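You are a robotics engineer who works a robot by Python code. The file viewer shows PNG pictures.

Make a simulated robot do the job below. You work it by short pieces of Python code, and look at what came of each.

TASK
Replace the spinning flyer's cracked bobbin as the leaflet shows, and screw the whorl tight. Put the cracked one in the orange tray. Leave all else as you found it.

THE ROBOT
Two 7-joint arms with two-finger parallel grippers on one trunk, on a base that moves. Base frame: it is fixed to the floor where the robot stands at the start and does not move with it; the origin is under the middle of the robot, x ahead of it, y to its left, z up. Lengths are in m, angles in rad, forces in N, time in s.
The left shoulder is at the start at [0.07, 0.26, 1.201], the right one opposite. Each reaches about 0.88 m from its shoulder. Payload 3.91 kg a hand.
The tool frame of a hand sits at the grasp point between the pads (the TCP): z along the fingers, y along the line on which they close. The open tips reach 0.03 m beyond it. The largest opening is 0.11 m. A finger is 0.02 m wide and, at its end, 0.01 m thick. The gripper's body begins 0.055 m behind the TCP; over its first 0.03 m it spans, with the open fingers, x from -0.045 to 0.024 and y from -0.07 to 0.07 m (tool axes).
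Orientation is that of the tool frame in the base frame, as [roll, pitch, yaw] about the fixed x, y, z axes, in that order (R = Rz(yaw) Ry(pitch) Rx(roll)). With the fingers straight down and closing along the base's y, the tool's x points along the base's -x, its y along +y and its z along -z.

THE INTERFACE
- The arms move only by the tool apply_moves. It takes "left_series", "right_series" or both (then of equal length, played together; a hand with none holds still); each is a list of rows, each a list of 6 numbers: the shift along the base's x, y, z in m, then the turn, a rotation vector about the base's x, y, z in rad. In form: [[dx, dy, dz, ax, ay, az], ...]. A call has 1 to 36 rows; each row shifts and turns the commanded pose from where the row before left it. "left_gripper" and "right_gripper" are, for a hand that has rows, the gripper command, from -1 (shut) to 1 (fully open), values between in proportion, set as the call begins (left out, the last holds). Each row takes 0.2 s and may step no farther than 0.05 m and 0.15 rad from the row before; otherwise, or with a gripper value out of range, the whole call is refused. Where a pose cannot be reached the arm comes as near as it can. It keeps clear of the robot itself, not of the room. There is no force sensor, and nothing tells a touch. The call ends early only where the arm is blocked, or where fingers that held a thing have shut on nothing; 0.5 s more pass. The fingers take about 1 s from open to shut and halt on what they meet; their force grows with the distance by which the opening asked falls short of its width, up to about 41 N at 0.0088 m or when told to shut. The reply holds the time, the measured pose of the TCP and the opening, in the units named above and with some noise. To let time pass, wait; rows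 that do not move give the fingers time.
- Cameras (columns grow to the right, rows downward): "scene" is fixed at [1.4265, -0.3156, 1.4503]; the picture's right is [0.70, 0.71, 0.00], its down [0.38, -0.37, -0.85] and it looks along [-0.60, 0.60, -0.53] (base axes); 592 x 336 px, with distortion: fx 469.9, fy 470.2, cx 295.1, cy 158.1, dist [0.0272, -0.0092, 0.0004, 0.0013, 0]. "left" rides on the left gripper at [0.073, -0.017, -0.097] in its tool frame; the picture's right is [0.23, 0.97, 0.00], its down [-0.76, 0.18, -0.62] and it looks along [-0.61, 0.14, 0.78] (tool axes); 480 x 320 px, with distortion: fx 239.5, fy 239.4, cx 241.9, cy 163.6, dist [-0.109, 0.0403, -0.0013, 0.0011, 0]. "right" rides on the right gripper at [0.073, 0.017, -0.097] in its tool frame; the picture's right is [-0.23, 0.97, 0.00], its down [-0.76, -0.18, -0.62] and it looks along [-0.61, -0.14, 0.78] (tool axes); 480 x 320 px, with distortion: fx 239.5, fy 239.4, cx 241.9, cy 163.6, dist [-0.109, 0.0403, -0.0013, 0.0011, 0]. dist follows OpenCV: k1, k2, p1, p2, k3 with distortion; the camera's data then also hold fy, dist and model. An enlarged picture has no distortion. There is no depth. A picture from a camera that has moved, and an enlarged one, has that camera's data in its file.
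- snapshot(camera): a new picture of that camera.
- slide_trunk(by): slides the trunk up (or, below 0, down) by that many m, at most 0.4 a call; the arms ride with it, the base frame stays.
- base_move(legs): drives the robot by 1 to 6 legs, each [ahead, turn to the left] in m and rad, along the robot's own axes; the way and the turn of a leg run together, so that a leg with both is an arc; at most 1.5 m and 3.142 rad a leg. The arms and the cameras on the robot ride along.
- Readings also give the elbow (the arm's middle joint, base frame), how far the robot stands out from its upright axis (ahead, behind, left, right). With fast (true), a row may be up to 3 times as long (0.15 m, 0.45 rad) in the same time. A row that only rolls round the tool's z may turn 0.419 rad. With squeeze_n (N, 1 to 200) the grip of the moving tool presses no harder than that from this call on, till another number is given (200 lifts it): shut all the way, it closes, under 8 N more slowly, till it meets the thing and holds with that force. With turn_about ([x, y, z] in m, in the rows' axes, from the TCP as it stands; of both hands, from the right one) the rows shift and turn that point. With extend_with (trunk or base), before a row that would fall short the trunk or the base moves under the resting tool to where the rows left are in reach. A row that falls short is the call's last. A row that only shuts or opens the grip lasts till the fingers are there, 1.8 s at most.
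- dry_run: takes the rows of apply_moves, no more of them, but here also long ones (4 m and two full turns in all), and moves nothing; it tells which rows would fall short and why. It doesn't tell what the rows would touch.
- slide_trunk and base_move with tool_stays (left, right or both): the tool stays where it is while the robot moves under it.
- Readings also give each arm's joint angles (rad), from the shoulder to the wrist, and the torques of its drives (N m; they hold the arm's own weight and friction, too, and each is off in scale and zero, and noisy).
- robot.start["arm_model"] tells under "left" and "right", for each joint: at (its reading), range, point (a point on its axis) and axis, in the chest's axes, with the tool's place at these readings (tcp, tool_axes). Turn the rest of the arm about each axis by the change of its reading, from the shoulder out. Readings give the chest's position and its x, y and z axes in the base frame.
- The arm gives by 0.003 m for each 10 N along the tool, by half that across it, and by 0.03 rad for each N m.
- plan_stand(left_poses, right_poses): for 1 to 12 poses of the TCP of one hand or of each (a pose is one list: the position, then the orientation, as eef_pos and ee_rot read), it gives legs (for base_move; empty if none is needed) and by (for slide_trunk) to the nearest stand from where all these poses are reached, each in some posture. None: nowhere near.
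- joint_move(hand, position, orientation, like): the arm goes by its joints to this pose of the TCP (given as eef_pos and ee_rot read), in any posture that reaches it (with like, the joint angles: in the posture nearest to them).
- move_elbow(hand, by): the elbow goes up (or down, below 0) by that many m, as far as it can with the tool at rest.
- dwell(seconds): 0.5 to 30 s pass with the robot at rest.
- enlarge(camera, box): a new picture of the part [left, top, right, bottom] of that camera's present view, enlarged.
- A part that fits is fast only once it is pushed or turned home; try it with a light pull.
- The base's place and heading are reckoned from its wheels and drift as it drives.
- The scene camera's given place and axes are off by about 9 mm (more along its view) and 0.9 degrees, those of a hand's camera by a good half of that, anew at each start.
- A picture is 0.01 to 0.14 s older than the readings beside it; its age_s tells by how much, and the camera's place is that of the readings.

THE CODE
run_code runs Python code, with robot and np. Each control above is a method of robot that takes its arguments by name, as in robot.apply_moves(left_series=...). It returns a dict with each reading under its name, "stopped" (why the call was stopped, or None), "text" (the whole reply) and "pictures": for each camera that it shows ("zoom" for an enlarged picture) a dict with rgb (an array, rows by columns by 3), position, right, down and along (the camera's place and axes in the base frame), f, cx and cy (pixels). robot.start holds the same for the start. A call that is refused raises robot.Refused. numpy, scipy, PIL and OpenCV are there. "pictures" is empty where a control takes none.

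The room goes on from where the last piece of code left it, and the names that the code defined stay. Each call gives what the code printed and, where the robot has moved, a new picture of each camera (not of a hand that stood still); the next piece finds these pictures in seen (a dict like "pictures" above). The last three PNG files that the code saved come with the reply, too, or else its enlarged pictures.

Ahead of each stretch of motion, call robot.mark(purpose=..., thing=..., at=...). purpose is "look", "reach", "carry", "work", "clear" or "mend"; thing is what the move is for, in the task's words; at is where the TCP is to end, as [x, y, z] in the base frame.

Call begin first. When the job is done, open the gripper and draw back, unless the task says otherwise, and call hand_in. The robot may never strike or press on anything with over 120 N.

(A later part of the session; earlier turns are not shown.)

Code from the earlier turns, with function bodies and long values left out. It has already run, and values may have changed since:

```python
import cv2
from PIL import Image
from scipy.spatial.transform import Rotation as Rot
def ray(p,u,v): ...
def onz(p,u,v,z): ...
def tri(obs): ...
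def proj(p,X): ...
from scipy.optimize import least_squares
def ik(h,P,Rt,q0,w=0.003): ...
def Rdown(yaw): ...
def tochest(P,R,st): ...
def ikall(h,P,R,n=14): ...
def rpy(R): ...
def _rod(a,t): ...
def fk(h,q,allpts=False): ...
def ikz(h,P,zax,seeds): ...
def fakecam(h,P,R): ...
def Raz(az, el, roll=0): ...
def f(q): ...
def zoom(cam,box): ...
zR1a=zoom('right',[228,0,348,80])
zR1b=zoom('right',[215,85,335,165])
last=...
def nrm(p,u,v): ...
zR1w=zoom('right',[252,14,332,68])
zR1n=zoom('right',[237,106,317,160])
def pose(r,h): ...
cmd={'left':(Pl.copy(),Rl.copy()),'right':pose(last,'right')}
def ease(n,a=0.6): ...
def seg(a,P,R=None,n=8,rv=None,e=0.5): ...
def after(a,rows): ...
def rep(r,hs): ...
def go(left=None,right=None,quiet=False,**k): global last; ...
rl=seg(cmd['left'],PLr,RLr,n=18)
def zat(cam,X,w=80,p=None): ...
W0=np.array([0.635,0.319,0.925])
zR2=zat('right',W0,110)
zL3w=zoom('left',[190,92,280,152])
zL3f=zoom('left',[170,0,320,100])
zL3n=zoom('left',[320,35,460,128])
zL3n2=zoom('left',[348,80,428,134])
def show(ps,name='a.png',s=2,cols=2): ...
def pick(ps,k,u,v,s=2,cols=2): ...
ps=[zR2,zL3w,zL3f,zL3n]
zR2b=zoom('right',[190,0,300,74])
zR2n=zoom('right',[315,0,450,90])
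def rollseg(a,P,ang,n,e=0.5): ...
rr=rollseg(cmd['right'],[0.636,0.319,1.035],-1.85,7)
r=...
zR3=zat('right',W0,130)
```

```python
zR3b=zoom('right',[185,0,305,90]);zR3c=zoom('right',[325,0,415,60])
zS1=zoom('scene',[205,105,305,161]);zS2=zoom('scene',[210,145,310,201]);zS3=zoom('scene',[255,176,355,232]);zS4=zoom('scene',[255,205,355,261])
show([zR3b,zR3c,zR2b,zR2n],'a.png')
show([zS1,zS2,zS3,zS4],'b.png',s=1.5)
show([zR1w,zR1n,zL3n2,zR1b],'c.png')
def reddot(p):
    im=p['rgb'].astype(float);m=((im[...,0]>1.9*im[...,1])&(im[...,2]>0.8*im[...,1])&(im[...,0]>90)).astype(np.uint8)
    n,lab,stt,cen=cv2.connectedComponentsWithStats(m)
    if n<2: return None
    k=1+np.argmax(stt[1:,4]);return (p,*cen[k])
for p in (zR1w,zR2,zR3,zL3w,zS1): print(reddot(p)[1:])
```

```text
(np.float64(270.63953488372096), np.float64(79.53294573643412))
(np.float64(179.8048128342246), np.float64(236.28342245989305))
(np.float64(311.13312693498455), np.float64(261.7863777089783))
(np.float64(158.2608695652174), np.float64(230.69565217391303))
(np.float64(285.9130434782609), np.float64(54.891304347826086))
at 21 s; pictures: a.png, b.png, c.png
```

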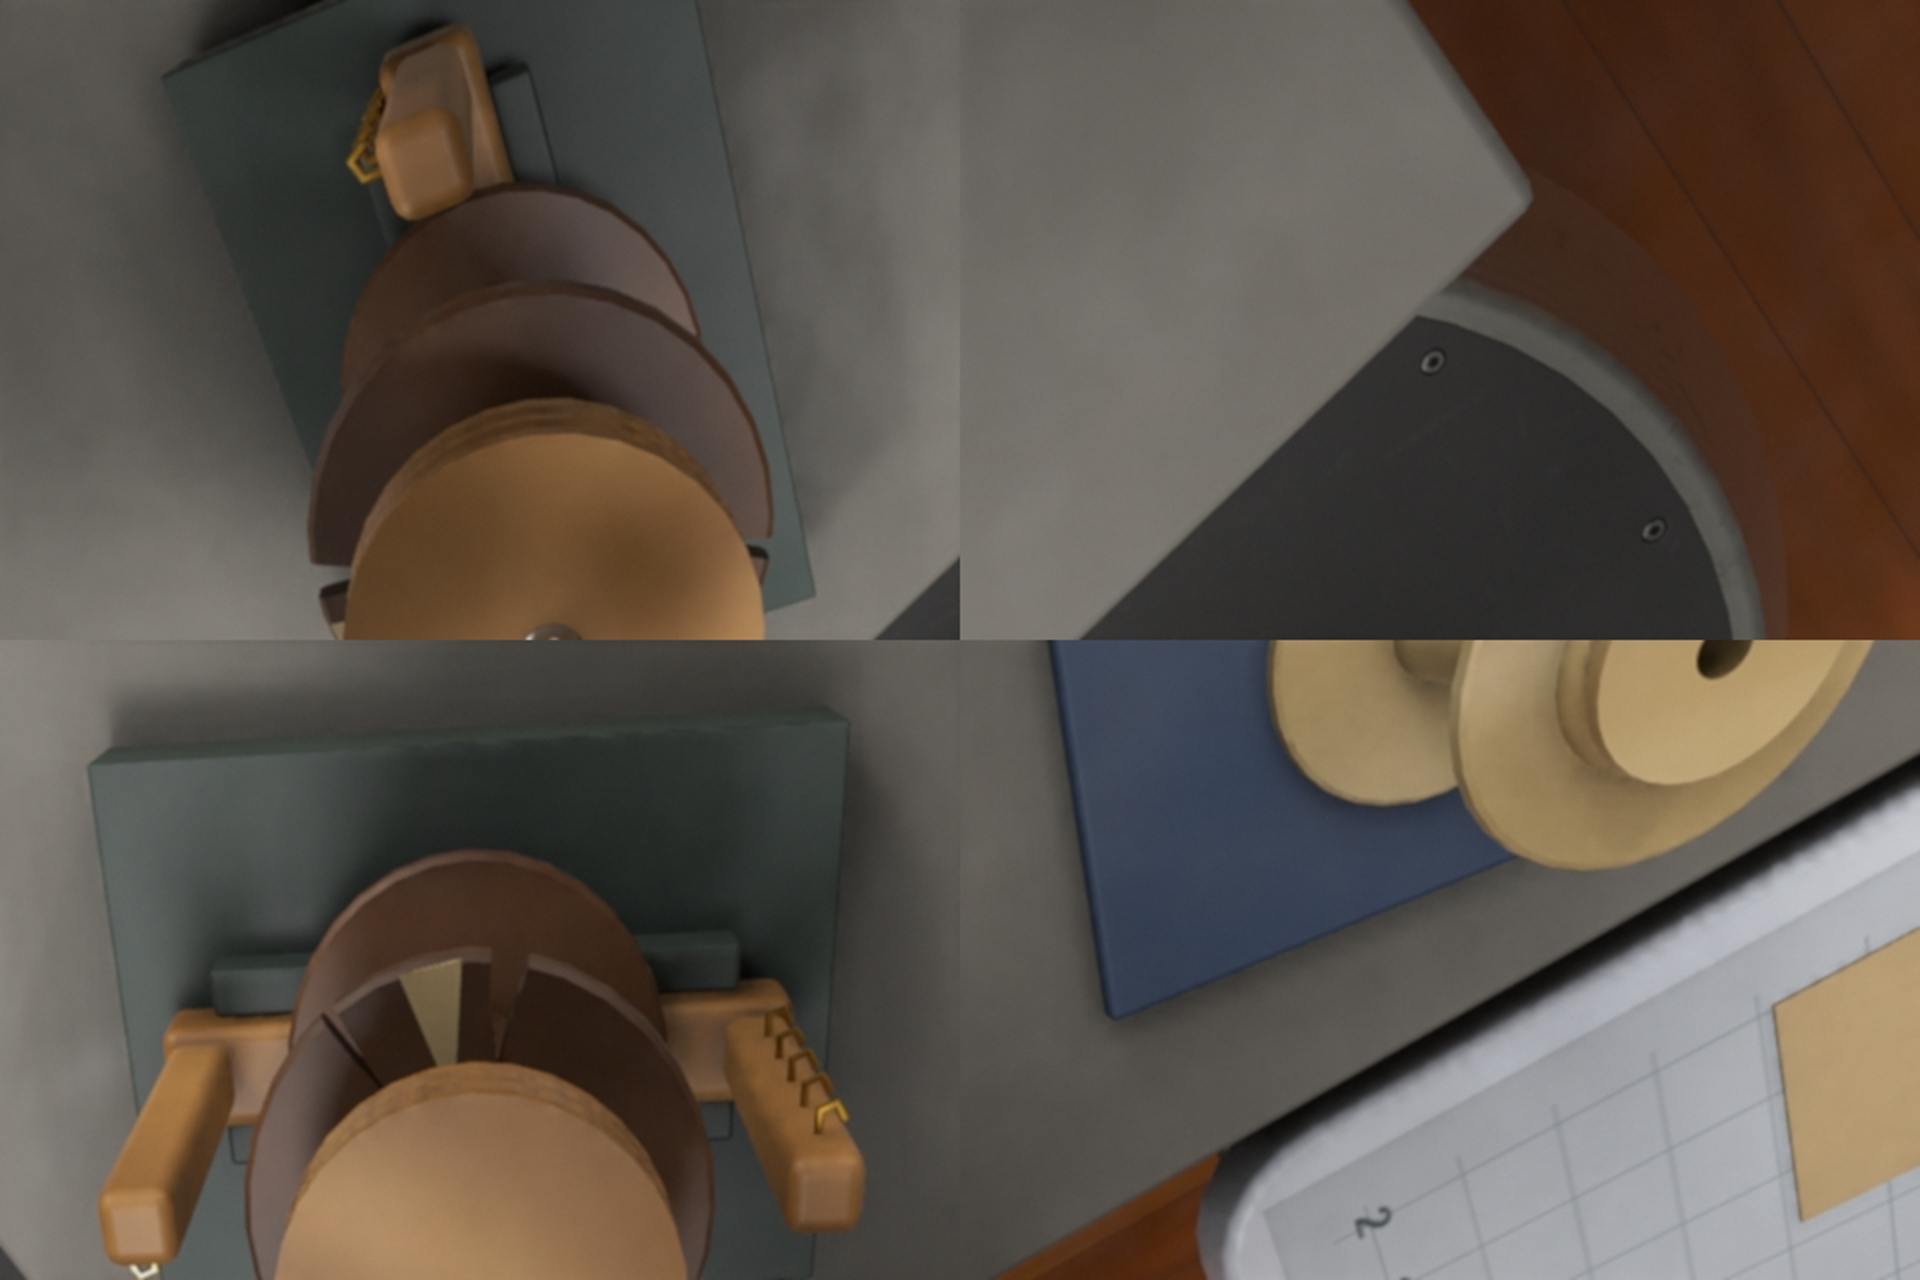

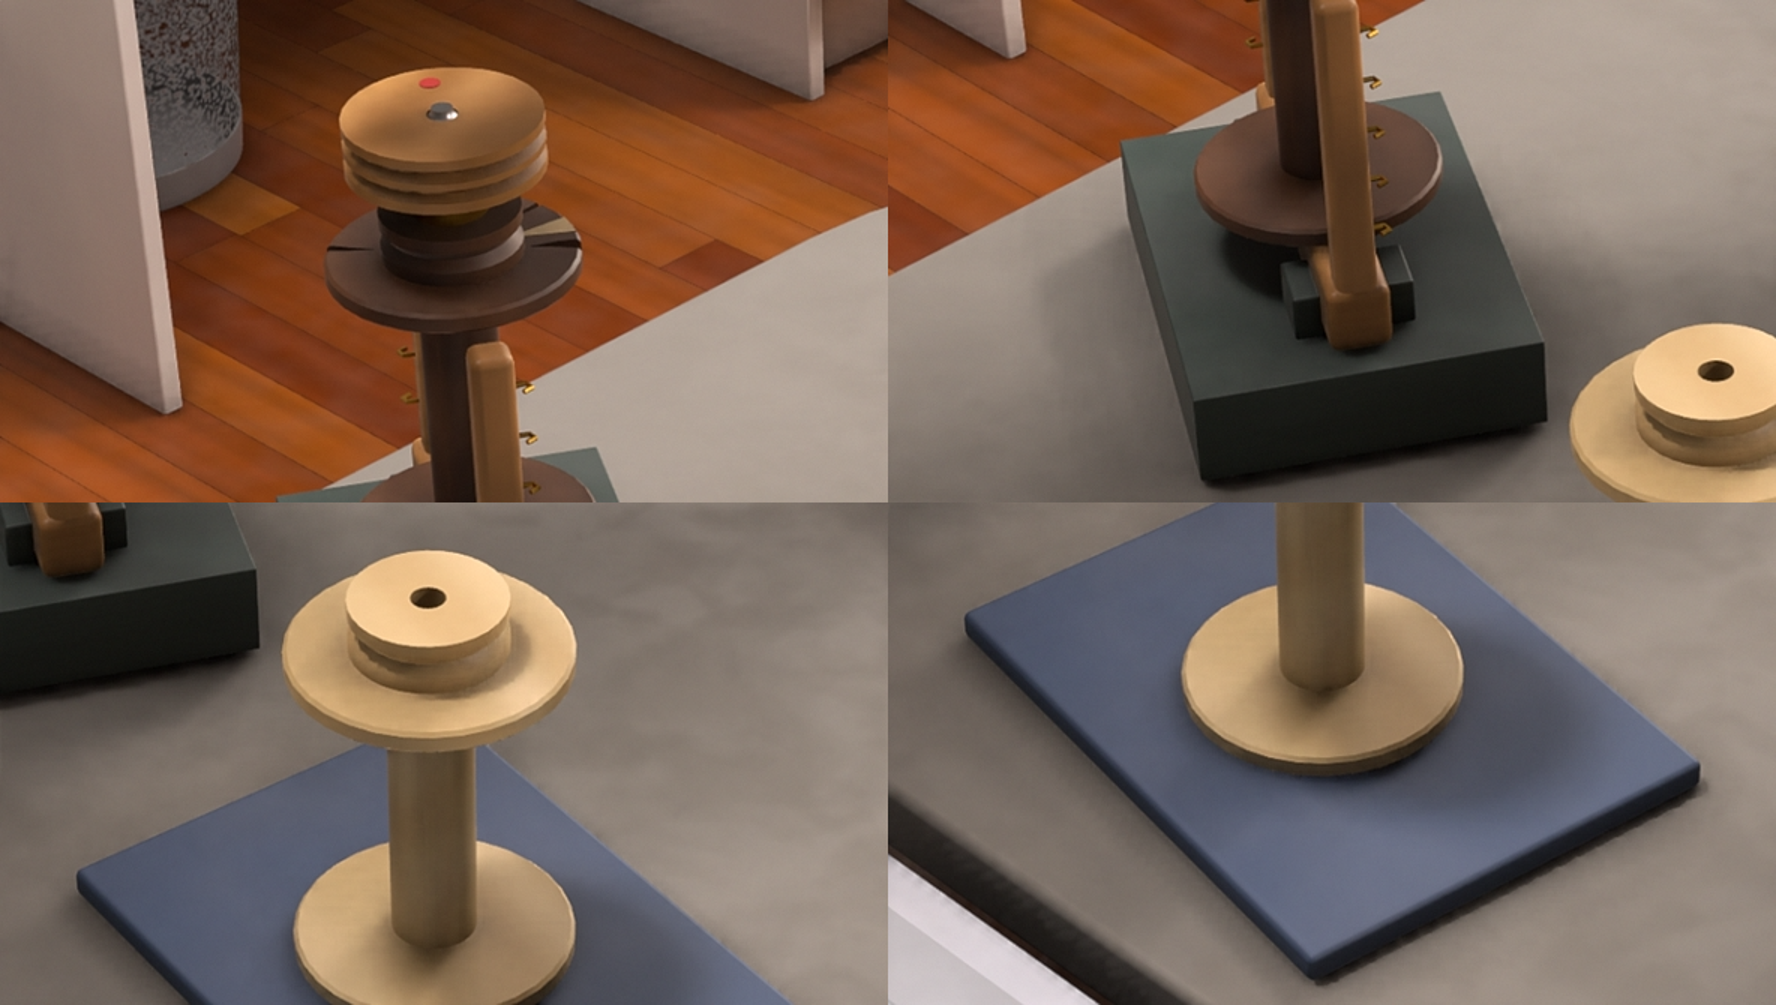

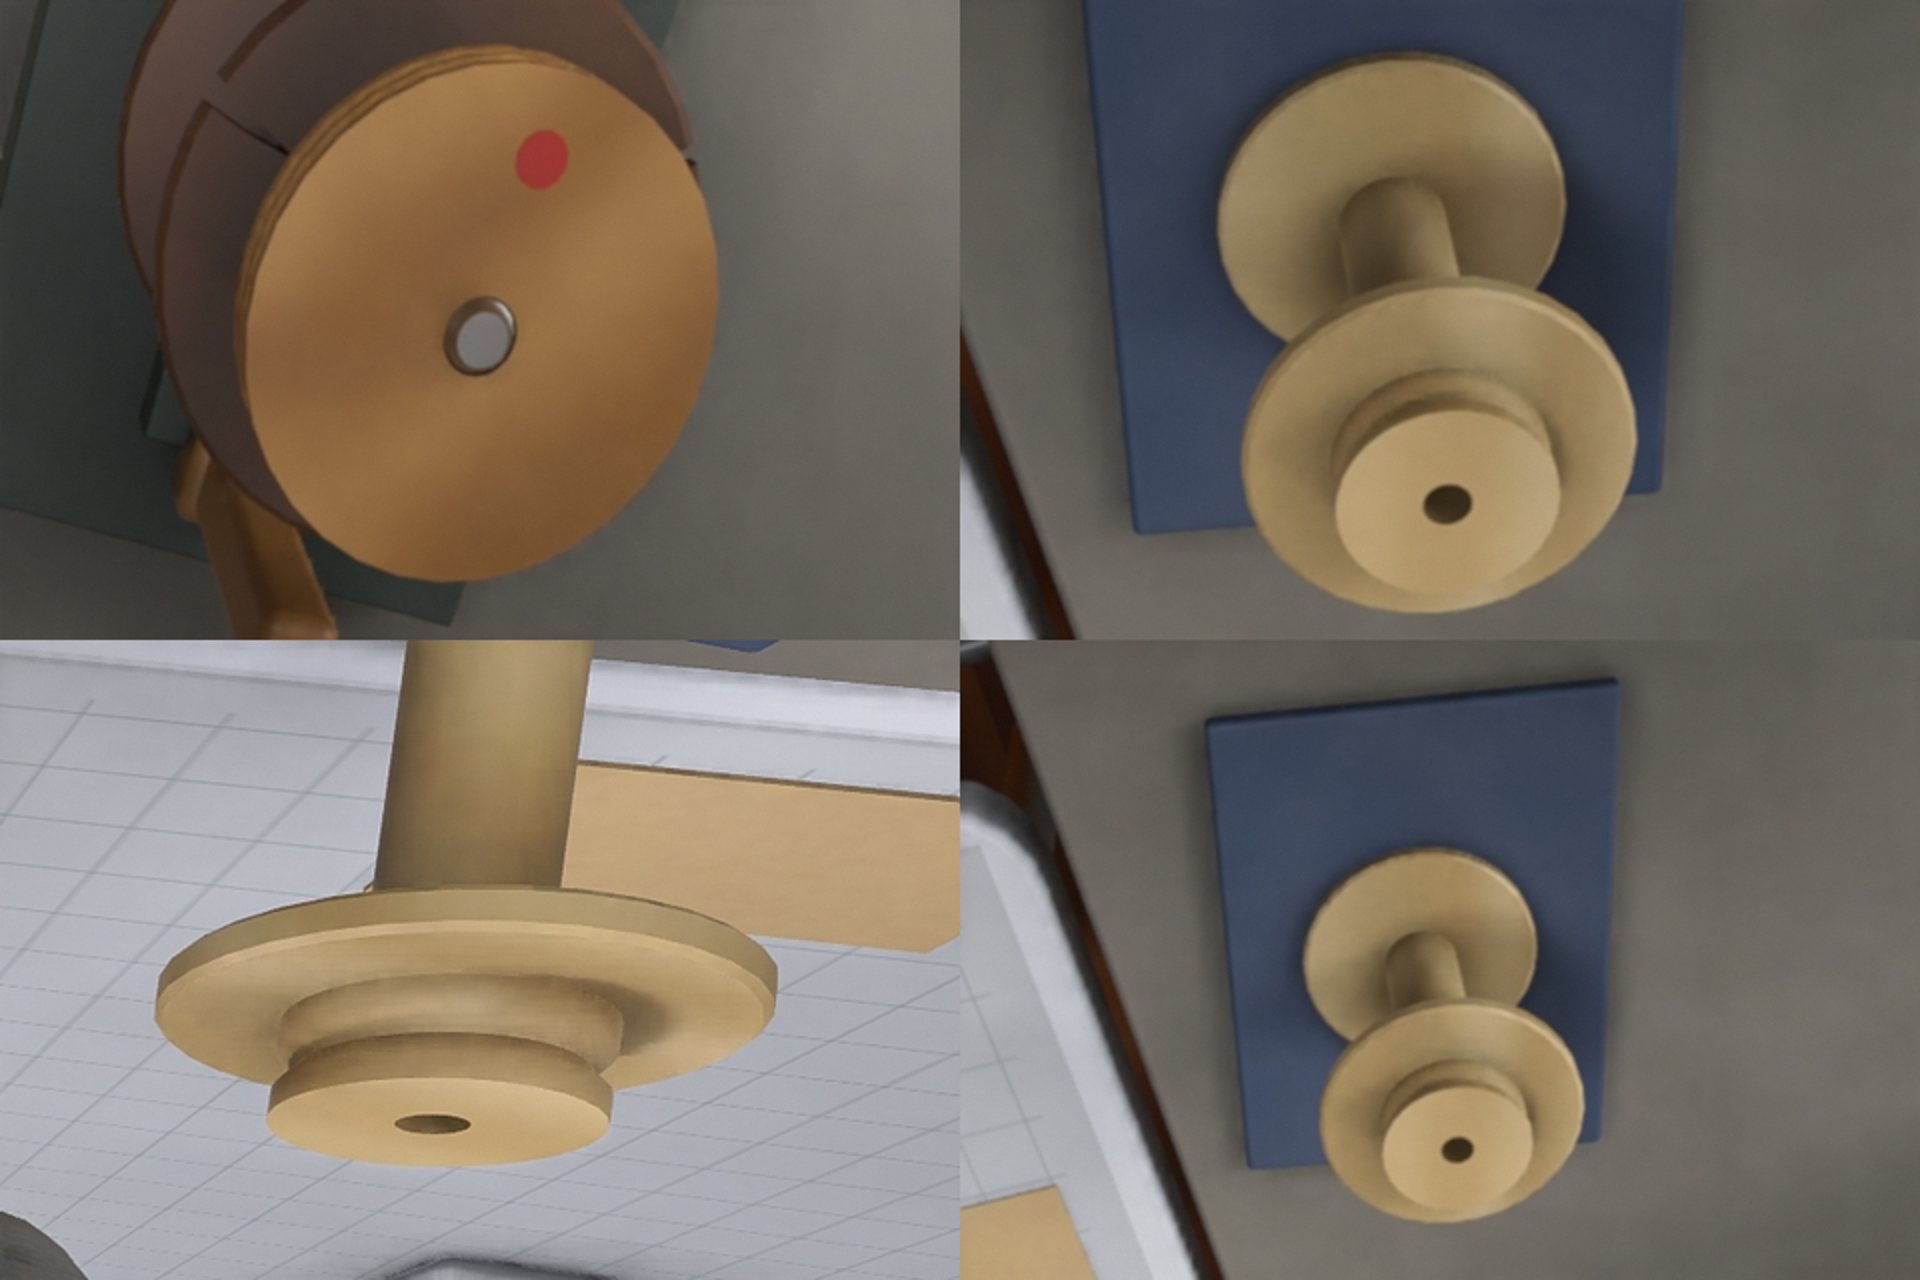

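```python
OBS=[]  # (cam, view, name, (p,u,v), sigma px)
def add(cam,view,ps,k,s,cols=2,sig=0.7,**pts):
    for n,(u,v) in pts.items(): OBS.append((cam,view,n,pick(ps,k,u,v,s,cols),sig*(2.5 if n[0]=='M' else 1)))
pa=[zR3b,zR3c,zR2b,zR2n];pb=[zS1,zS2,zS3,zS4];pc=[zR1w,zR1n,zL3n2,zR1b];pd=[zR2,zL3w,zL3f,zL3n]
add('scene','S',pb,1,1.5,A=(1121,142),B=(1439,92),C=(1543,343),D=(1195,401),hole=(1715.5,370.5))
add('scene','S',pb,0,1.5,top=(441,108));add('scene','S',pb,2,1.5,hole=(428,597.5));add('scene','S',pb,3,1.5,M1=(966,614),M2=(1315,962),M3=(1699,763))
add('right','R2',pa,2,2,B=(90,767),C=(848,722));add('right','R2',pd,0,2,A=(180,457),D=(851,425),top=(506,471));add('right','R2',pa,3,2,M1=(1113,1019))
add('right','R3',pa,0,2,C=(164,77),A=(815,596));add('right','R3',[zR3],0,2,top=(582,396),A=(866,324))
add('right','R1',pc,0,2,top=(484,338),C=(449,625));add('right','R1',pc,1,2,hole=(1447.5,504),M2=(1137,533),M3=(1661,489))
add('right','R1a',pc,3,2,M1=(1208,724),hole=(1457.5,1149.5));add('right','R1a',[zR1a],0,1,sig=1,D=(71,224),C=(243,271),top=(254,173))
add('left','L3',pd,1,2,top=(1415,508));add('left','L3',pd,2,2,A=(195,857),C=(896,868));add('left','L3',pd,3,2,M1=(1031,846),M2=(1577,951));add('left','L3',pc,2,2,hole=(432.5,1124))
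for cam,view,p in [('right','R1',zR1w),('right','R2',zR2),('right','R3',zR3),('left','L3',zL3w),('scene','S',zS1)]: OBS.append((cam,view,'red',reddot(p),0.5))
CAL={c:np.zeros(6) for c in ('scene','left','right')};PT={}
def cor(p,cam,c=None,vw=None):
    c=CAL[cam] if c is None else c
    if vw is not None: c=c+vw
    M=np.array([p['right'],p['down'],p['along']]).T;U,_,Vt=np.linalg.svd(M);M=U@Vt
    q=dict(p);q['position']=p['position']+M@c[:3];M=M@Rot.from_rotvec(c[3:]).as_matrix()
    q['right'],q['down'],q['along']=M.T;return q
EXTRA=[]
def bundle(verbose=True):
    global VW
    names=sorted({o[2] for o in OBS});views=sorted({o[1] for o in OBS if o[0]!='scene'});cams=list(CAL)
    X0=[PT[n] if n in PT else tri([o[3] for o in OBS if o[2]==n])[0] for n in names]
    x0=np.r_[np.concatenate([CAL[c] for c in cams]),np.zeros(6*len(views)),np.concatenate(X0)]
    def un(x): return dict(zip(cams,x[:18].reshape(3,6))),dict(zip(views,x[18:18+6*len(views)].reshape(-1,6))),dict(zip(names,x[18+6*len(views):].reshape(-1,3)))
    def f(x):
        C,V,X=un(x);o=[]
        for cam,view,n,(p,u,v),sg in OBS: o+=list((proj(cor(p,cam,C[cam],V.get(view)),X[n])-[u,v])/sg)
        for c in cams: o+=list(C[c]/(np.r_[[0.006,0.006,0.01],[0.01]*3]*(1 if c=='scene' else 0.6)))
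        for v in views: o+=list(V[v]/np.r_[[0.0004]*3,[0.001]*3])
        o+=[(X['A'][2]-X[k][2])/0.0003 for k in 'BCD']+[(X['M1'][2]-X[k][2])/0.001 for k in ('M2','M3')]
        for e in EXTRA: o+=list(e(C,V,X))
        return np.array(o)
    s=least_squares(f,x0,x_scale=0.001,loss='soft_l1',f_scale=2,max_nfev=15);C,VW,X=un(s.x);CAL.update(C);PT.update(X)
    sd=np.sqrt(np.diag(np.linalg.inv(s.jac.T@s.jac)));Cs,_,Xs=un(sd)
    print('cost',s.cost)
    for c in cams: print(c,(C[c]*1e3).round(1),(Cs[c]*1e3).round(1))
    for n in names: print(n,X[n],(Xs[n]*1e3).round(1))
    for i,o in enumerate(OBS):
        e=s.fun[2*i:2*i+2]
        if np.abs(e).max()>2: print('  res',o[:3],e.round(1))
    if verbose:
        for v in views: print(v,(VW[v]*1e3).round(1))
bundle()
print(np.linalg.norm(PT['A']-PT['B']),np.linalg.norm(PT['C']-PT['B']),(PT['A']+PT['B']+PT['C']+PT['D'])/4)
```

```text
cost 164.9464575911063
scene [-3.6  1.3 -1.7 -0.  -8.   1.3] [4.4 3.8 7.6 2.9 3.9 3.1]
left [-3.4  4.8  1.9 -1.4 -0.8 -0.3] [1.7 3.3 2.5 4.6 4.  2.1]
right [-2.5 -3.3 -3.2 -0.4  0.  -0.6] [0.8 2.1 2.9 1.5 2.5 3.1]
A [0.5487 0.3059 0.7766] [1.2 0.8 4.1]
B [0.5984 0.3911 0.7784] [1.5 1.2 4.2]
C [0.7163 0.3247 0.7766] [1.  0.8 4.1]
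D [0.6695 0.2392 0.7764] [0.9 0.9 4.1]
M1 [0.7602 0.2215 0.7532] [1.3 1.1 4.2]
M2 [0.9149 0.196  0.753 ] [2.1 1.4 4.2]
M3 [0.9347 0.3145 0.753 ] [2.3 1.7 4.2]
hole [0.8463 0.2658 0.8625] [1.6 1.  3.7]
red [0.6157 0.3242 0.9324] [0.9 0.7 3.5]
top [0.632  0.3151 0.9341] [0.9 0.7 3.5]
  res ('scene', 'S', 'A') [-9.2 -1.7]
  res ('scene', 'S', 'B') [-6.9  0.2]
  res ('scene', 'S', 'C') [-6.7 -0.5]
  res ('scene', 'S', 'D') [-2.5 -1.4]
  res ('scene', 'S', 'hole') [2.1 0.1]
  res ('scene', 'S', 'hole') [2.1 0.5]
  res ('scene', 'S', 'M3') [2.3 0.8]
  res ('right', 'R2', 'B') [ 4.8 -3.7]
  res ('right', 'R3', 'C') [-4.9  0.6]
  res ('right', 'R1', 'M3') [2.6 0.2]
L3 [-0.2  0.3  0.3 -0.7 -0.4 -0.1]
R1 [ 1.1  1.6  0.3 -2.1  1.4  0.7]
R1a [ 0.9  1.6  0.3 -1.9  1.2  0.4]
R2 [-0.5 -4.1 -0.8  3.1 -0.4  0.1]
R3 [-4.  -1.1 -0.2  0.7 -2.6 -1.5]
0.09872205854738098 0.13532529530073595 [0.6332 0.3152 0.777 ]
at 21 s; pictures: none, as the robot has not moved
```

```python
bundle()
for p in (zR2,zR3):
    P,R=pose(p['r'],'right');print(R.T@(p['position']-P),R.T@p['along'],R.T@p['right'],p['r']['chest position'],p['r']['chest axes'],p['age_s'])
    q=p['r']['right_joint angles'];pp,RR=fk('right',q);A=np.array(p['r']['chest axes']).T
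    print(P,A@pp+p['r']['chest position'],Rot.from_matrix(A@RR@R.T).as_rotvec())
print(zR2b['position'],zR2['position'],zR3['position'],zR3b['position'])
```

```text
cost 89.8610374980659
scene [ -2.8   1.4  -2.1  -0.  -10.7   3. ] [4.2 3.7 7.5 2.6 3.7 2.9]
left [-4.9  5.2  3.1 -1.3 -1.5 -0.1] [1.6 3.4 2.4 4.5 4.  1.9]
right [-3.1 -3.4 -4.5 -1.1 -1.2 -0.8] [0.6 2.1 2.9 1.3 2.5 3. ]
A [0.5465 0.3047 0.7764] [1.  0.6 4.1]
B [0.5949 0.3908 0.7767] [0.9 0.9 4.1]
C [0.7148 0.3234 0.7763] [0.7 0.6 4.1]
D [0.6676 0.2378 0.7762] [0.6 0.7 4.1]
M1 [0.7586 0.22   0.7534] [1.1 1.  4.2]
M2 [0.9138 0.1942 0.7532] [2.  1.4 4.2]
M3 [0.9324 0.3119 0.7532] [2.1 1.4 4.2]
hole [0.8448 0.2642 0.8624] [1.4 0.9 3.7]
red [0.6138 0.323  0.9325] [0.5 0.5 3.5]
top [0.6302 0.3139 0.9341] [0.5 0.5 3.5]
  res ('scene', 'S', 'A') [-7.6 -1.5]
  res ('scene', 'S', 'B') [-6.4  1. ]
  res ('scene', 'S', 'C') [-4.9 -0.3]
  res ('scene', 'S', 'top') [ 2.2 -0. ]
  res ('right', 'R2', 'B') [ 0.2 -2.3]
  res ('right', 'R3', 'C') [-3.7  0.7]
  res ('scene', 'S', 'red') [2.1 1.1]
L3 [-0.2  0.1  0.1  0.1 -0.4  0.1]
R1 [ 0.7  0.8  0.1 -1.6  0.8  0.8]
R1a [ 0.5  0.9  0.2 -1.5  0.7  0.3]
R2 [-0.4 -2.1 -0.4  2.3 -0.6  0. ]
R3 [-1.2 -0.5 -0.1  0.4 -1.9 -1.4]
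[ 0.0728  0.0179 -0.0989] [-0.6097 -0.1402  0.78  ] [-0.2244  0.9745 -0.0003] [0.1708, 0.2716, 1.2026] [[0.9994, -0.0348, -0.0001], [0.0348, 0.9994, -0.0003], [0.0001, 0.0003, 1.0]] 0.02
[0.6332 0.3183 1.0884] [0.6336 0.3183 1.0903] [-0.0016  0.0005  0.0013]
[ 0.0726  0.0168 -0.0977] [-0.6085 -0.1418  0.7808] [-0.2297  0.9733 -0.0021] [0.172, 0.2713, 1.2015] [[0.9994, -0.0348, -0.0002], [0.0348, 0.9994, -0.0002], [0.0002, 0.0001, 1.0]] 0.028
[0.636  0.3185 1.0335] [0.6362 0.3195 1.0356] [ 0.0003 -0.0003 -0.0017]
[0.6741 0.3815 1.1871] [0.6741 0.3815 1.1871] [0.6862 0.2632 1.1311] [0.6862 0.2632 1.1311]
at 21 s; pictures: none, as the robot has not moved
```

```python
def bundle(verbose=True):
    global VW
    names=sorted({o[2] for o in OBS});views=sorted({o[1] for o in OBS if o[0]!='scene'});cams=list(CAL)
    X0=[PT[n] if n in PT else tri([o[3] for o in OBS if o[2]==n])[0] for n in names]
    x0=np.r_[np.concatenate([CAL[c] for c in cams]),np.zeros(6*len(views)),np.concatenate(X0)]
    def un(x): return dict(zip(cams,x[:18].reshape(3,6))),dict(zip(views,x[18:18+6*len(views)].reshape(-1,6))),dict(zip(names,x[18+6*len(views):].reshape(-1,3)))
    def f(x):
        C,V,X=un(x);o=[]
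        for cam,view,n,(p,u,v),sg in OBS: o+=list((proj(cor(p,cam,C[cam],V.get(view)),X[n])-[u,v])/sg)
        for c in cams: o+=list(C[c]/(np.r_[[0.006,0.006,0.01],[0.01]*3]*(1 if c=='scene' else 0.6)))
        for v in views: o+=list(V[v]/np.r_[[0.0007]*3,[0.0015]*3])
        o+=[(X['A'][2]-X[k][2])/0.0003 for k in 'BCD']+[(X['M1'][2]-X[k][2])/0.001 for k in ('M2','M3')]
        for e in EXTRA: o+=list(e(C,V,X))
        return np.array(o)
    x=x0
    for it in range(4):
        F=f(x);J=np.array([(f(x+1e-6*e)-F)/1e-6 for e in np.eye(len(x))]).T;x=x-np.linalg.lstsq(J,F,rcond=None)[0]
    F=f(x);C,VW,X=un(x);CAL.update(C);PT.update(X)
    sd=np.sqrt(np.diag(np.linalg.inv(J.T@J)));Cs,_,Xs=un(sd)
    print('chi2',F@F,'dof',len(F)-len(x))
    for c in cams: print(c,(C[c]*1e3).round(1),(Cs[c]*1e3).round(1))
    for n in names: print(n,X[n],(Xs[n]*1e3).round(1))
    for i,o in enumerate(OBS):
        e=F[2*i:2*i+2]
        if np.abs(e).max()>2: print('  res',o[:3],e.round(1))
    if verbose:
        for v in views: print(v,(VW[v]*1e3).round(1))
bundle()
print([np.linalg.norm(PT[a]-PT[b]) for a,b in ('AB','BC','CD','DA','AC','BD')],(PT['A']+PT['B']+PT['C']+PT['D'])/4)
```

```text
chi2 34.84541385046552 dof 57
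scene [  6.8   3.3  -0.4  -1.9 -21.3  16.6] [3.5 3.3 7.1 2.2 2.9 2.3]
left [-3.6  3.   3.5  0.6 -7.8 -0.9] [1.5 2.7 2.4 4.2 3.8 2.1]
right [-2.3 -5.7 -3.8 -3.  -7.8  3.1] [0.5 1.8 2.5 1.3 2.3 2.8]
A [0.5441 0.304  0.7728] [0.9 0.6 3.5]
B [0.5929 0.3898 0.7728] [0.8 0.9 3.5]
C [0.7135 0.3214 0.7726] [0.7 0.6 3.4]
D [0.665  0.2355 0.7728] [0.6 0.7 3.4]
M1 [0.7563 0.217  0.7498] [1.  1.  3.6]
M2 [0.9123 0.1903 0.7497] [1.9 1.3 3.6]
M3 [0.9313 0.3068 0.7497] [2.  1.3 3.6]
hole [0.8441 0.2615 0.8588] [1.3 0.9 3.1]
red [0.6124 0.3221 0.9296] [0.5 0.5 2.9]
top [0.6289 0.3128 0.9312] [0.5 0.5 2.9]
L3 [-0.1  0.1  0.   0.  -0.5 -0.1]
R1 [ 0.   0.1  0.  -0.7  0.2  0.6]
R1a [ 0.   0.3  0.1 -0.3  0.  -0.5]
R2 [-0.5 -0.7  0.3  0.7 -0.9  1. ]
R3 [ 0.4 -0.  -0.4  0.1  0.1 -0.9]
[np.float64(0.09872232849949787), np.float64(0.13864252198881336), np.float64(0.09860423900606055), np.float64(0.13896586342169326), np.float64(0.17026213803319118), np.float64(0.1703312916627033)] [0.6289 0.3127 0.7728]
at 21 s; pictures: none, as the robot has not moved
```

```python
AX=np.array([0.6289,0.3128])
robot.mark(purpose='reach',thing='whorl',at=[0.629,0.313,0.941])
def yawof(R): return np.arctan2(-R[0,1],R[1,1])
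def segz(a,P,dyaw,n,e=0.3):
    # shift, turn about the vertical, and level the tool on the way
    y0=yawof(a[1]);lev=Rot.from_matrix(a[1]@Rdown(y0).T).as_rotvec();ts=ease(n,e);rows=[];Rp=a[1]
    for i in range(1,n+1):
        Rn=Rot.from_rotvec(lev*(1-ts[i])).as_matrix()@Rdown(y0+dyaw*ts[i])
        rows.append(np.r_[(np.array(P)-a[0])*(ts[i]-ts[i-1]),Rot.from_matrix(Rn@Rp.T).as_rotvec()].tolist());Rp=Rn
    return rows
r=go(right=segz(cmd['right'],[AX[0]+0.0005,AX[1]+0.0005,0.978],-1.92,15,e=0.25))
R4=r['pictures']['right']
zR4=zat('right',PT['top'],170);zR4b=zoom('right',[185,0,305,80])
zL4=zoom('left',[180,115,280,181])
show([zR4,zR4b,zL4,zoom('scene',[205,75,305,131])],s=1.6)
```

```text
Traceback (most recent call last):
  File "code23", line 12, in <module>
    r=go(right=segz(cmd['right'],[AX[0]+0.0005,AX[1]+0.0005,0.978],-1.92,15,e=0.25))
  File "code15", line 25, in go
    r=robot.apply_moves(**a,**k);last=r
Refused: row 8 steps farther than a row can; nothing moved
at 21 s; pictures: scene
```

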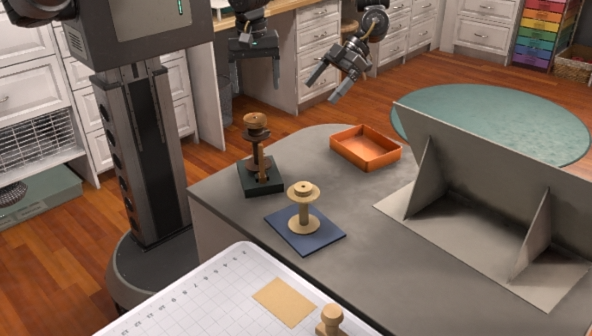

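```python
r=go(right=segz(cmd['right'],[AX[0]+0.0005,AX[1]+0.0005,0.978],-1.92,16,e=0.25))
R4=r['pictures']['right']
zR4=zat('right',PT['top'],170);zR4b=zoom('right',[185,0,305,80])
zL4=zoom('left',[180,115,280,181]);zS5=zoom('scene',[205,75,305,131])
show([zR4,zR4b,zL4],s=2)
show([zS5],'b.png')
```

```text
t 24.8 stopped None
right [0.6292 0.3138 0.9766] err mm [-0.2  0.5 -1.4] mrad [-0.  1.  3.] w 0.083 
   q [1.883, -0.161, -1.855, 1.593, -1.229, 0.302, 2.683] tau [22.29, 3.37, 7.69, -2.38, -0.02, -0.05, -0.09]
Traceback (most recent call last):
  File "code24", line 3, in <module>
    R4=r['pictures']['right']
       ~~~~~~~~~~~~~^^^^^^^^^
KeyError: 'right'
at 25 s; pictures: scene, right
```

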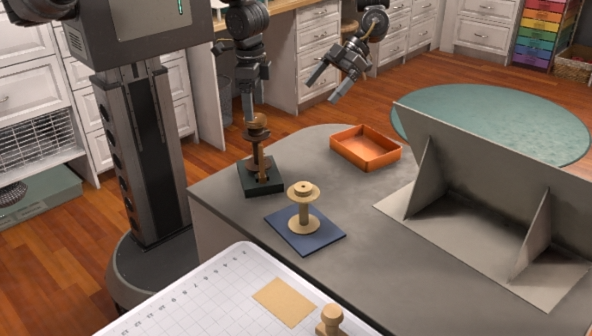

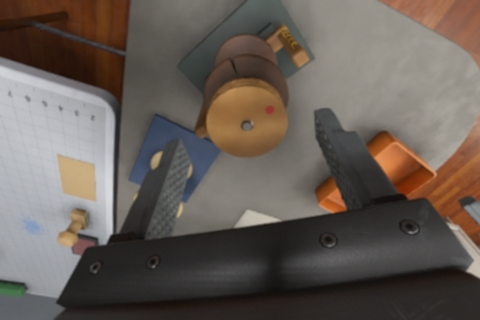

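```python
R4=seen['right']
zR4=zoom('right',[185,78,310,162]);zR4b=zoom('right',[170,0,320,100]);zR4c=zoom('right',[105,105,235,191])
zL4=zoom('left',[170,112,290,192]);zS5=zoom('scene',[205,85,305,141])
pe=[zR4,zR4b,zL4,zR4c]
show(pe,s=2)
show([zS5],'b.png')
```

```text
at 25 s; pictures: a.png, b.png
```

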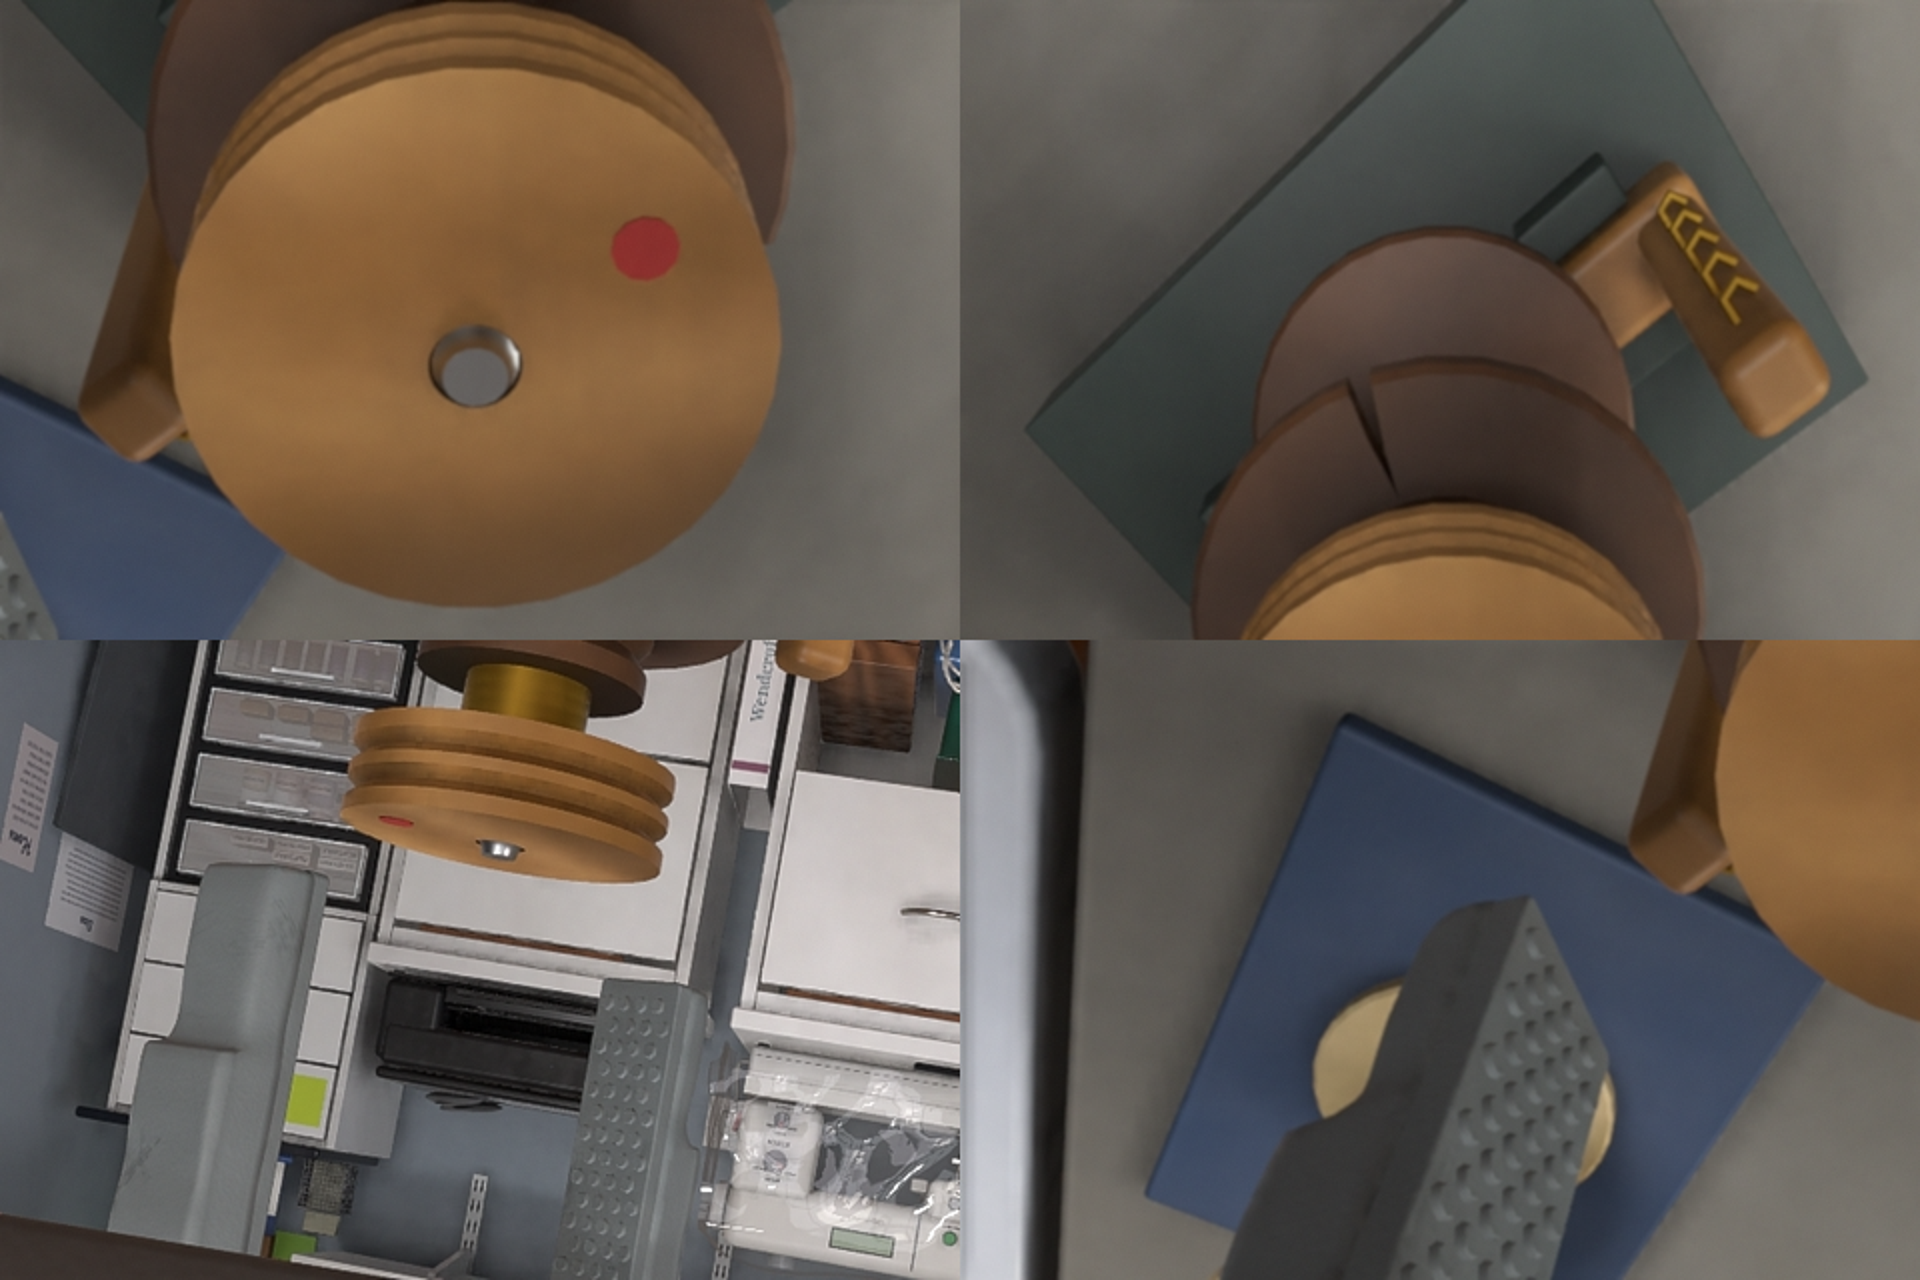

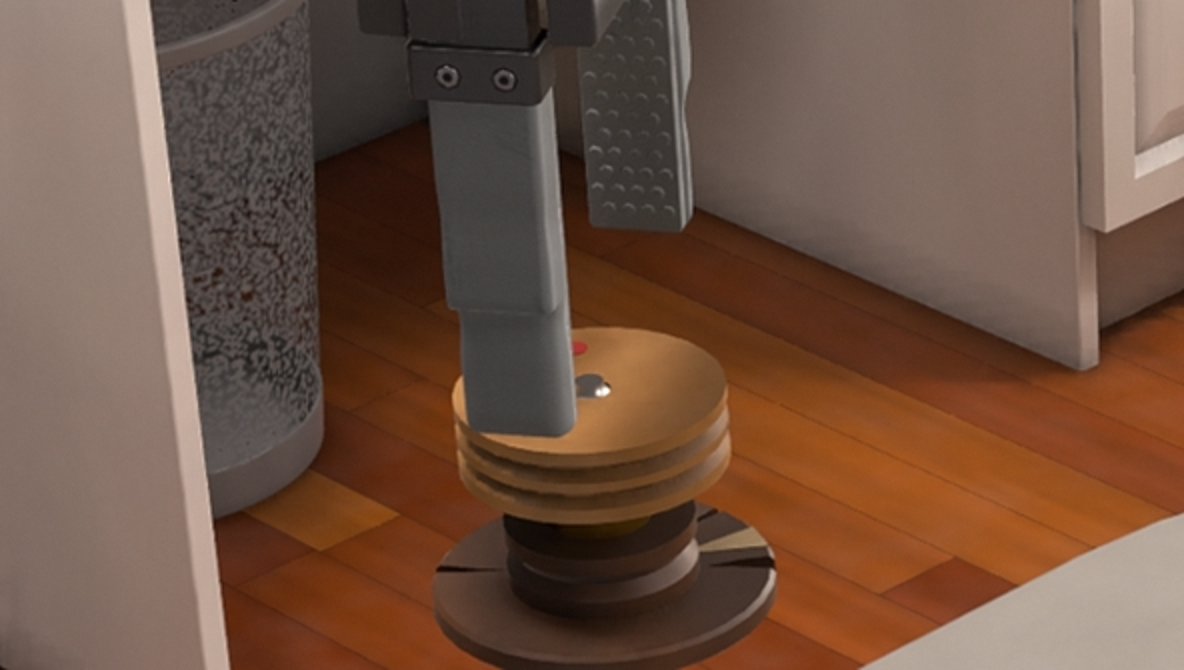

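```python
add('right','R4',pe,0,2,top=(474.5,376));add('right','R4',pe,1,2,D=(1026,429),B=(1867,379));add('right','R4',pe,3,2,M1=(1343,726),M2=(1148,1194))
OBS.append(('right','R4','red',reddot(zR4),0.5))
bundle()
P,R=pose(last,'right');w=last['right_grip_width']
def tips(P,R,w): return [P+R@[sx*0.01,sy*w/2,0.03] for sy in (-1,1) for sx in (-1,1)]
def circ(c,rad,R=np.eye(3),n=72): 
    a=np.linspace(0,2*np.pi,n,endpoint=False);return np.array(c)+(R@np.array([rad*np.cos(a),rad*np.sin(a),0*a])).T
def over(p,cam,pts,s=2,view=None,col=(0,255,0),rad=1):
    q=cor(p,cam,vw=VW.get(view));im=cv2.resize(p['rgb'],None,fx=s,fy=s,interpolation=cv2.INTER_CUBIC)
    for X in pts:
        u,v=(proj(q,X)+0.5)*s-0.5
        if abs(u)<1e4 and abs(v)<1e4: cv2.circle(im,(int(round(u*16)),int(round(v*16))),int(rad*16),col,-1,cv2.LINE_AA,4)
    return im
AX=PT['top'][:2];zw=PT['red'][2]
pts=np.vstack([circ([*AX,zw],0.0275),circ([*AX,zw-0.016],0.0275),circ([*AX,zw-0.028],0.0195),circ([*AX,zw-0.028],0.0107),circ([*AX,zw-0.042],0.035)]+[np.linspace(a,b,8) for a,b in [tips(P,R,w)[:2],tips(P,R,w)[2:]]])
show([over(zL4,'left',pts,view='L3'),over(zL3w,'left',pts,view='L3'),over(zR4c,'right',pts,view='R4'),over(zS5,'scene',pts)[:640,:960]],s=1)
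```

```text
chi2 39.64141968950037 dof 69
scene [  7.1   2.7  -0.6  -2.5 -21.5  17.1] [3.4 3.2 5.8 2.2 2.9 2.2]
left [-3.5  3.   3.2  1.2 -8.1 -1.1] [1.5 2.7 2.  4.1 3.8 2. ]
right [-2.6 -6.  -3.7 -3.3 -7.8  3.5] [0.5 1.7 2.4 1.2 2.2 2.7]
A [0.5439 0.3042 0.7725] [0.7 0.5 3.2]
B [0.5928 0.3899 0.7725] [0.6 0.7 3.2]
C [0.7134 0.3216 0.7723] [0.6 0.5 3.2]
D [0.6648 0.2356 0.7725] [0.5 0.6 3.2]
M1 [0.7563 0.2172 0.7496] [0.9 0.9 3.3]
M2 [0.9121 0.1906 0.7494] [1.6 1.3 3.3]
M3 [0.9313 0.307  0.7495] [1.7 1.3 3.3]
hole [0.844  0.2617 0.8585] [1.1 0.9 3. ]
red [0.6124 0.3223 0.9295] [0.4 0.4 2.8]
top [0.6288 0.313  0.9311] [0.4 0.4 2.8]
L3 [-0.1  0.1  0.   0.1 -0.5 -0.1]
R1 [ 0.3  0.1 -0.  -0.4  0.3  0.7]
R1a [ 0.2  0.3 -0.  -0.1  0.3 -0.5]
R2 [-0.5 -0.7  0.3  0.7 -1.   0.8]
R3 [ 0.5  0.3 -0.4  0.1  0.3 -0.9]
R4 [-0.6 -0.3  0.2 -0.6 -0.3  0.1]
at 25 s; pictures: a.png
```

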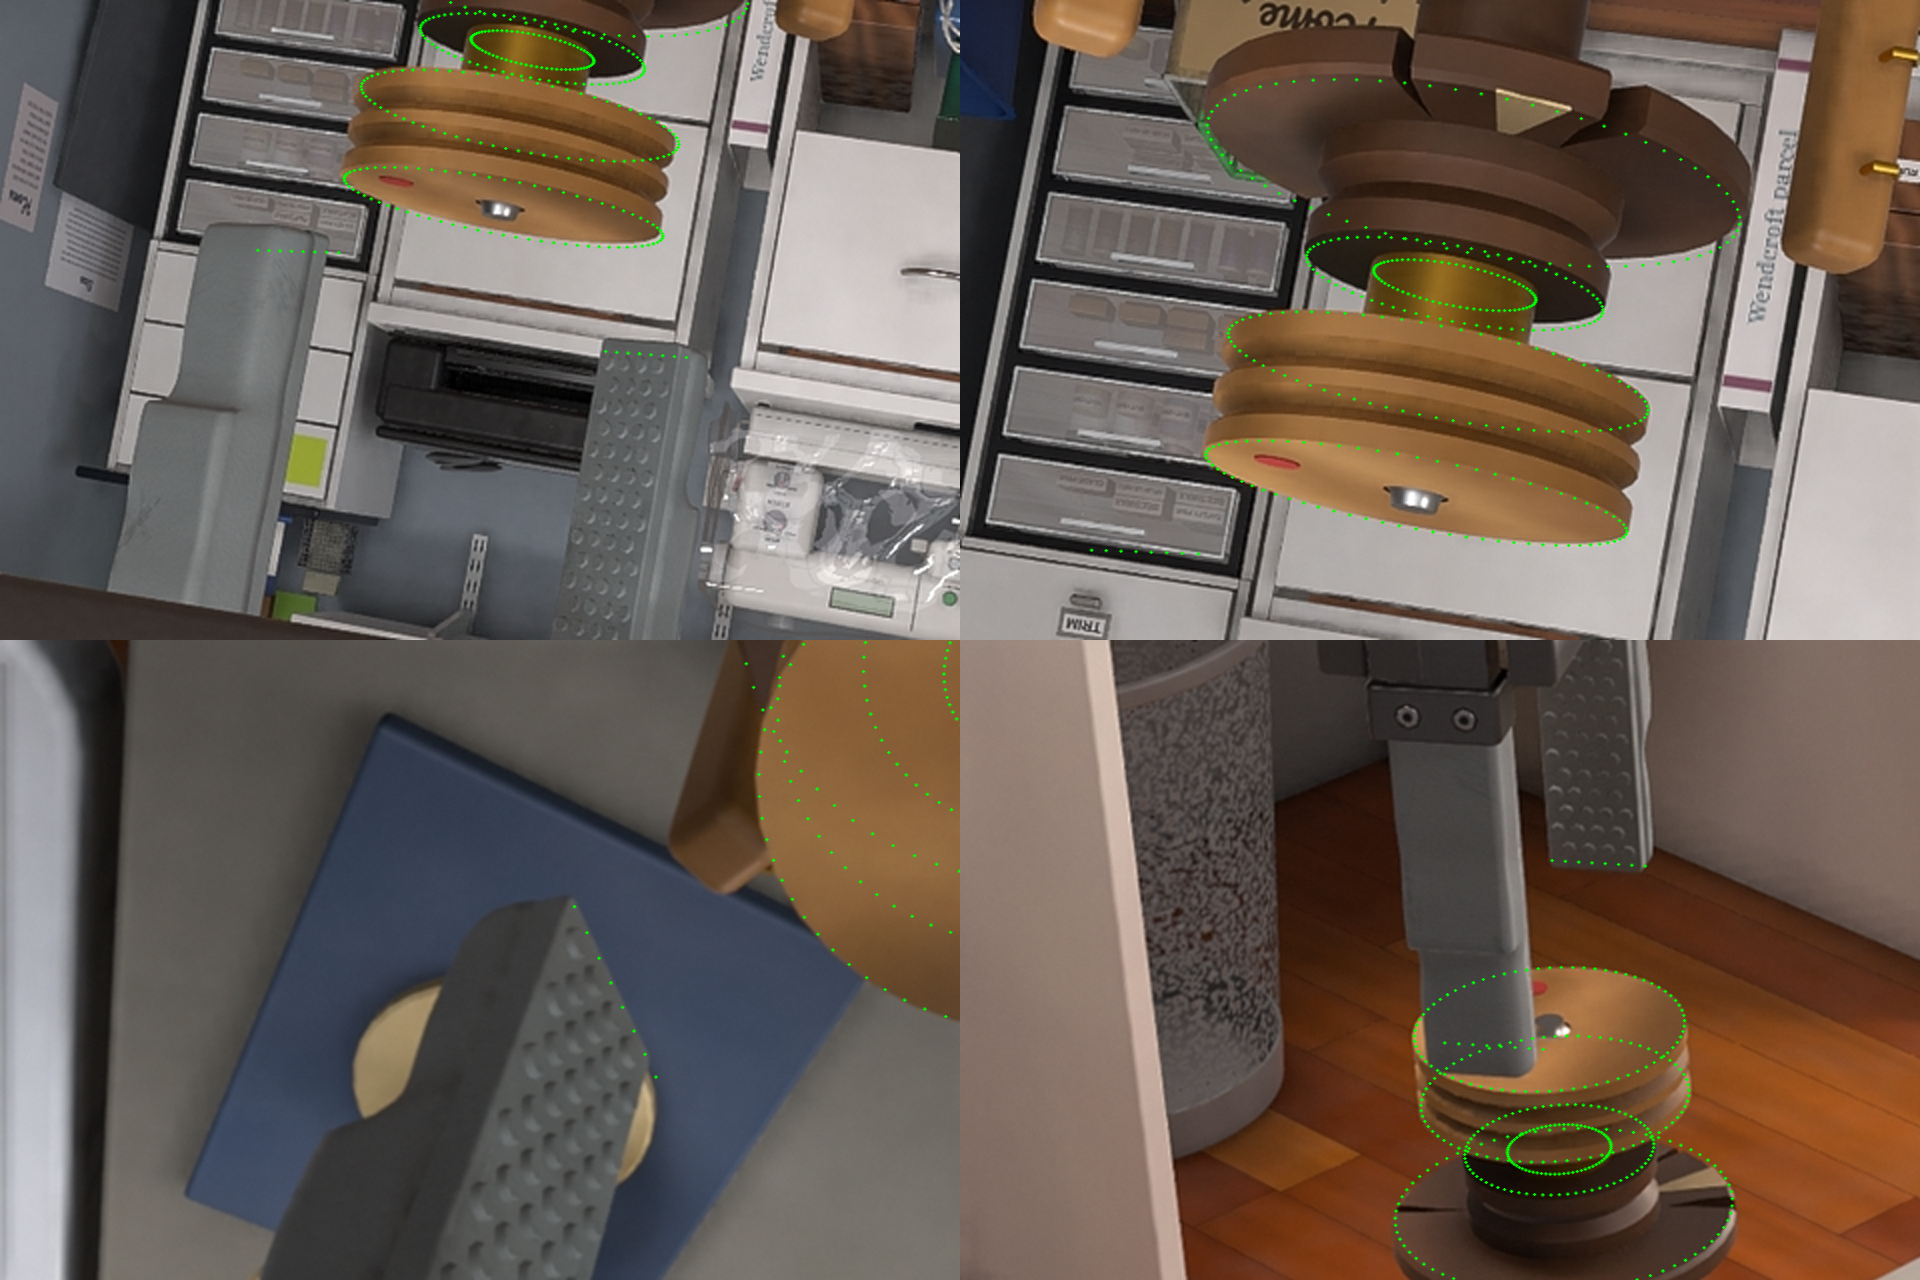

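```python
robot.mark(purpose='reach',thing='whorl',at=[0.629,0.313,0.934])
r=go(right=seg(cmd['right'],[0.629,0.313,0.9355],n=5))
def look3(name='a.png',s=1.3):
    global v3
    v3=[zoom('right',[150,70,350,204]),zoom('left',[180,85,290,159]),zoom('scene',[210,145,310,201]),zoom('left',[170,0,320,100])]
    show(v3,name,s=s);return v3
def dotang(p,cam,z):
    d=reddot(p);X=onz(cor(p,cam),d[1],d[2],z);return np.arctan2(X[1]-AX[1],X[0]-AX[0]),np.hypot(*(X[:2]-AX))
va=look3('a.png');print(dotang(va[0],'right',zw),reddot(va[0])[1:])
r=go(right=[[0]*6],right_gripper=-1,squeeze_n=25)
vb=look3('b.png');print(dotang(vb[0],'right',zw),reddot(vb[0])[1:])
```

```text
t 26.3 stopped None
right [0.6274 0.3139 0.9352] err mm [-1.6  0.9 -0.3] mrad [-0.  1.  5.] w 0.083 
   q [1.799, -0.173, -1.899, 1.581, -1.201, 0.223, 2.676] tau [22.05, 2.74, 7.89, -1.93, 0.0, -0.08, -0.04]
(np.float64(2.679033709020036), np.float64(0.019454345994087276)) (np.float64(301.4375), np.float64(188.74519230769232))
t 28.2 stopped None
right [0.6278 0.3138 0.9347] err mm [-1.2  0.8 -0.8] mrad [-1.  2.  5.] w 0.0551 
   q [1.799, -0.173, -1.899, 1.578, -1.203, 0.225, 2.674] tau [22.79, 2.85, 8.4, -2.29, -0.04, -0.1, -0.05]
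(np.float64(2.6666587286090975), np.float64(0.019525522796363576)) (np.float64(303.73224043715845), np.float64(189.48907103825135))
at 28 s; pictures: scene, right, a.png, b.png
```

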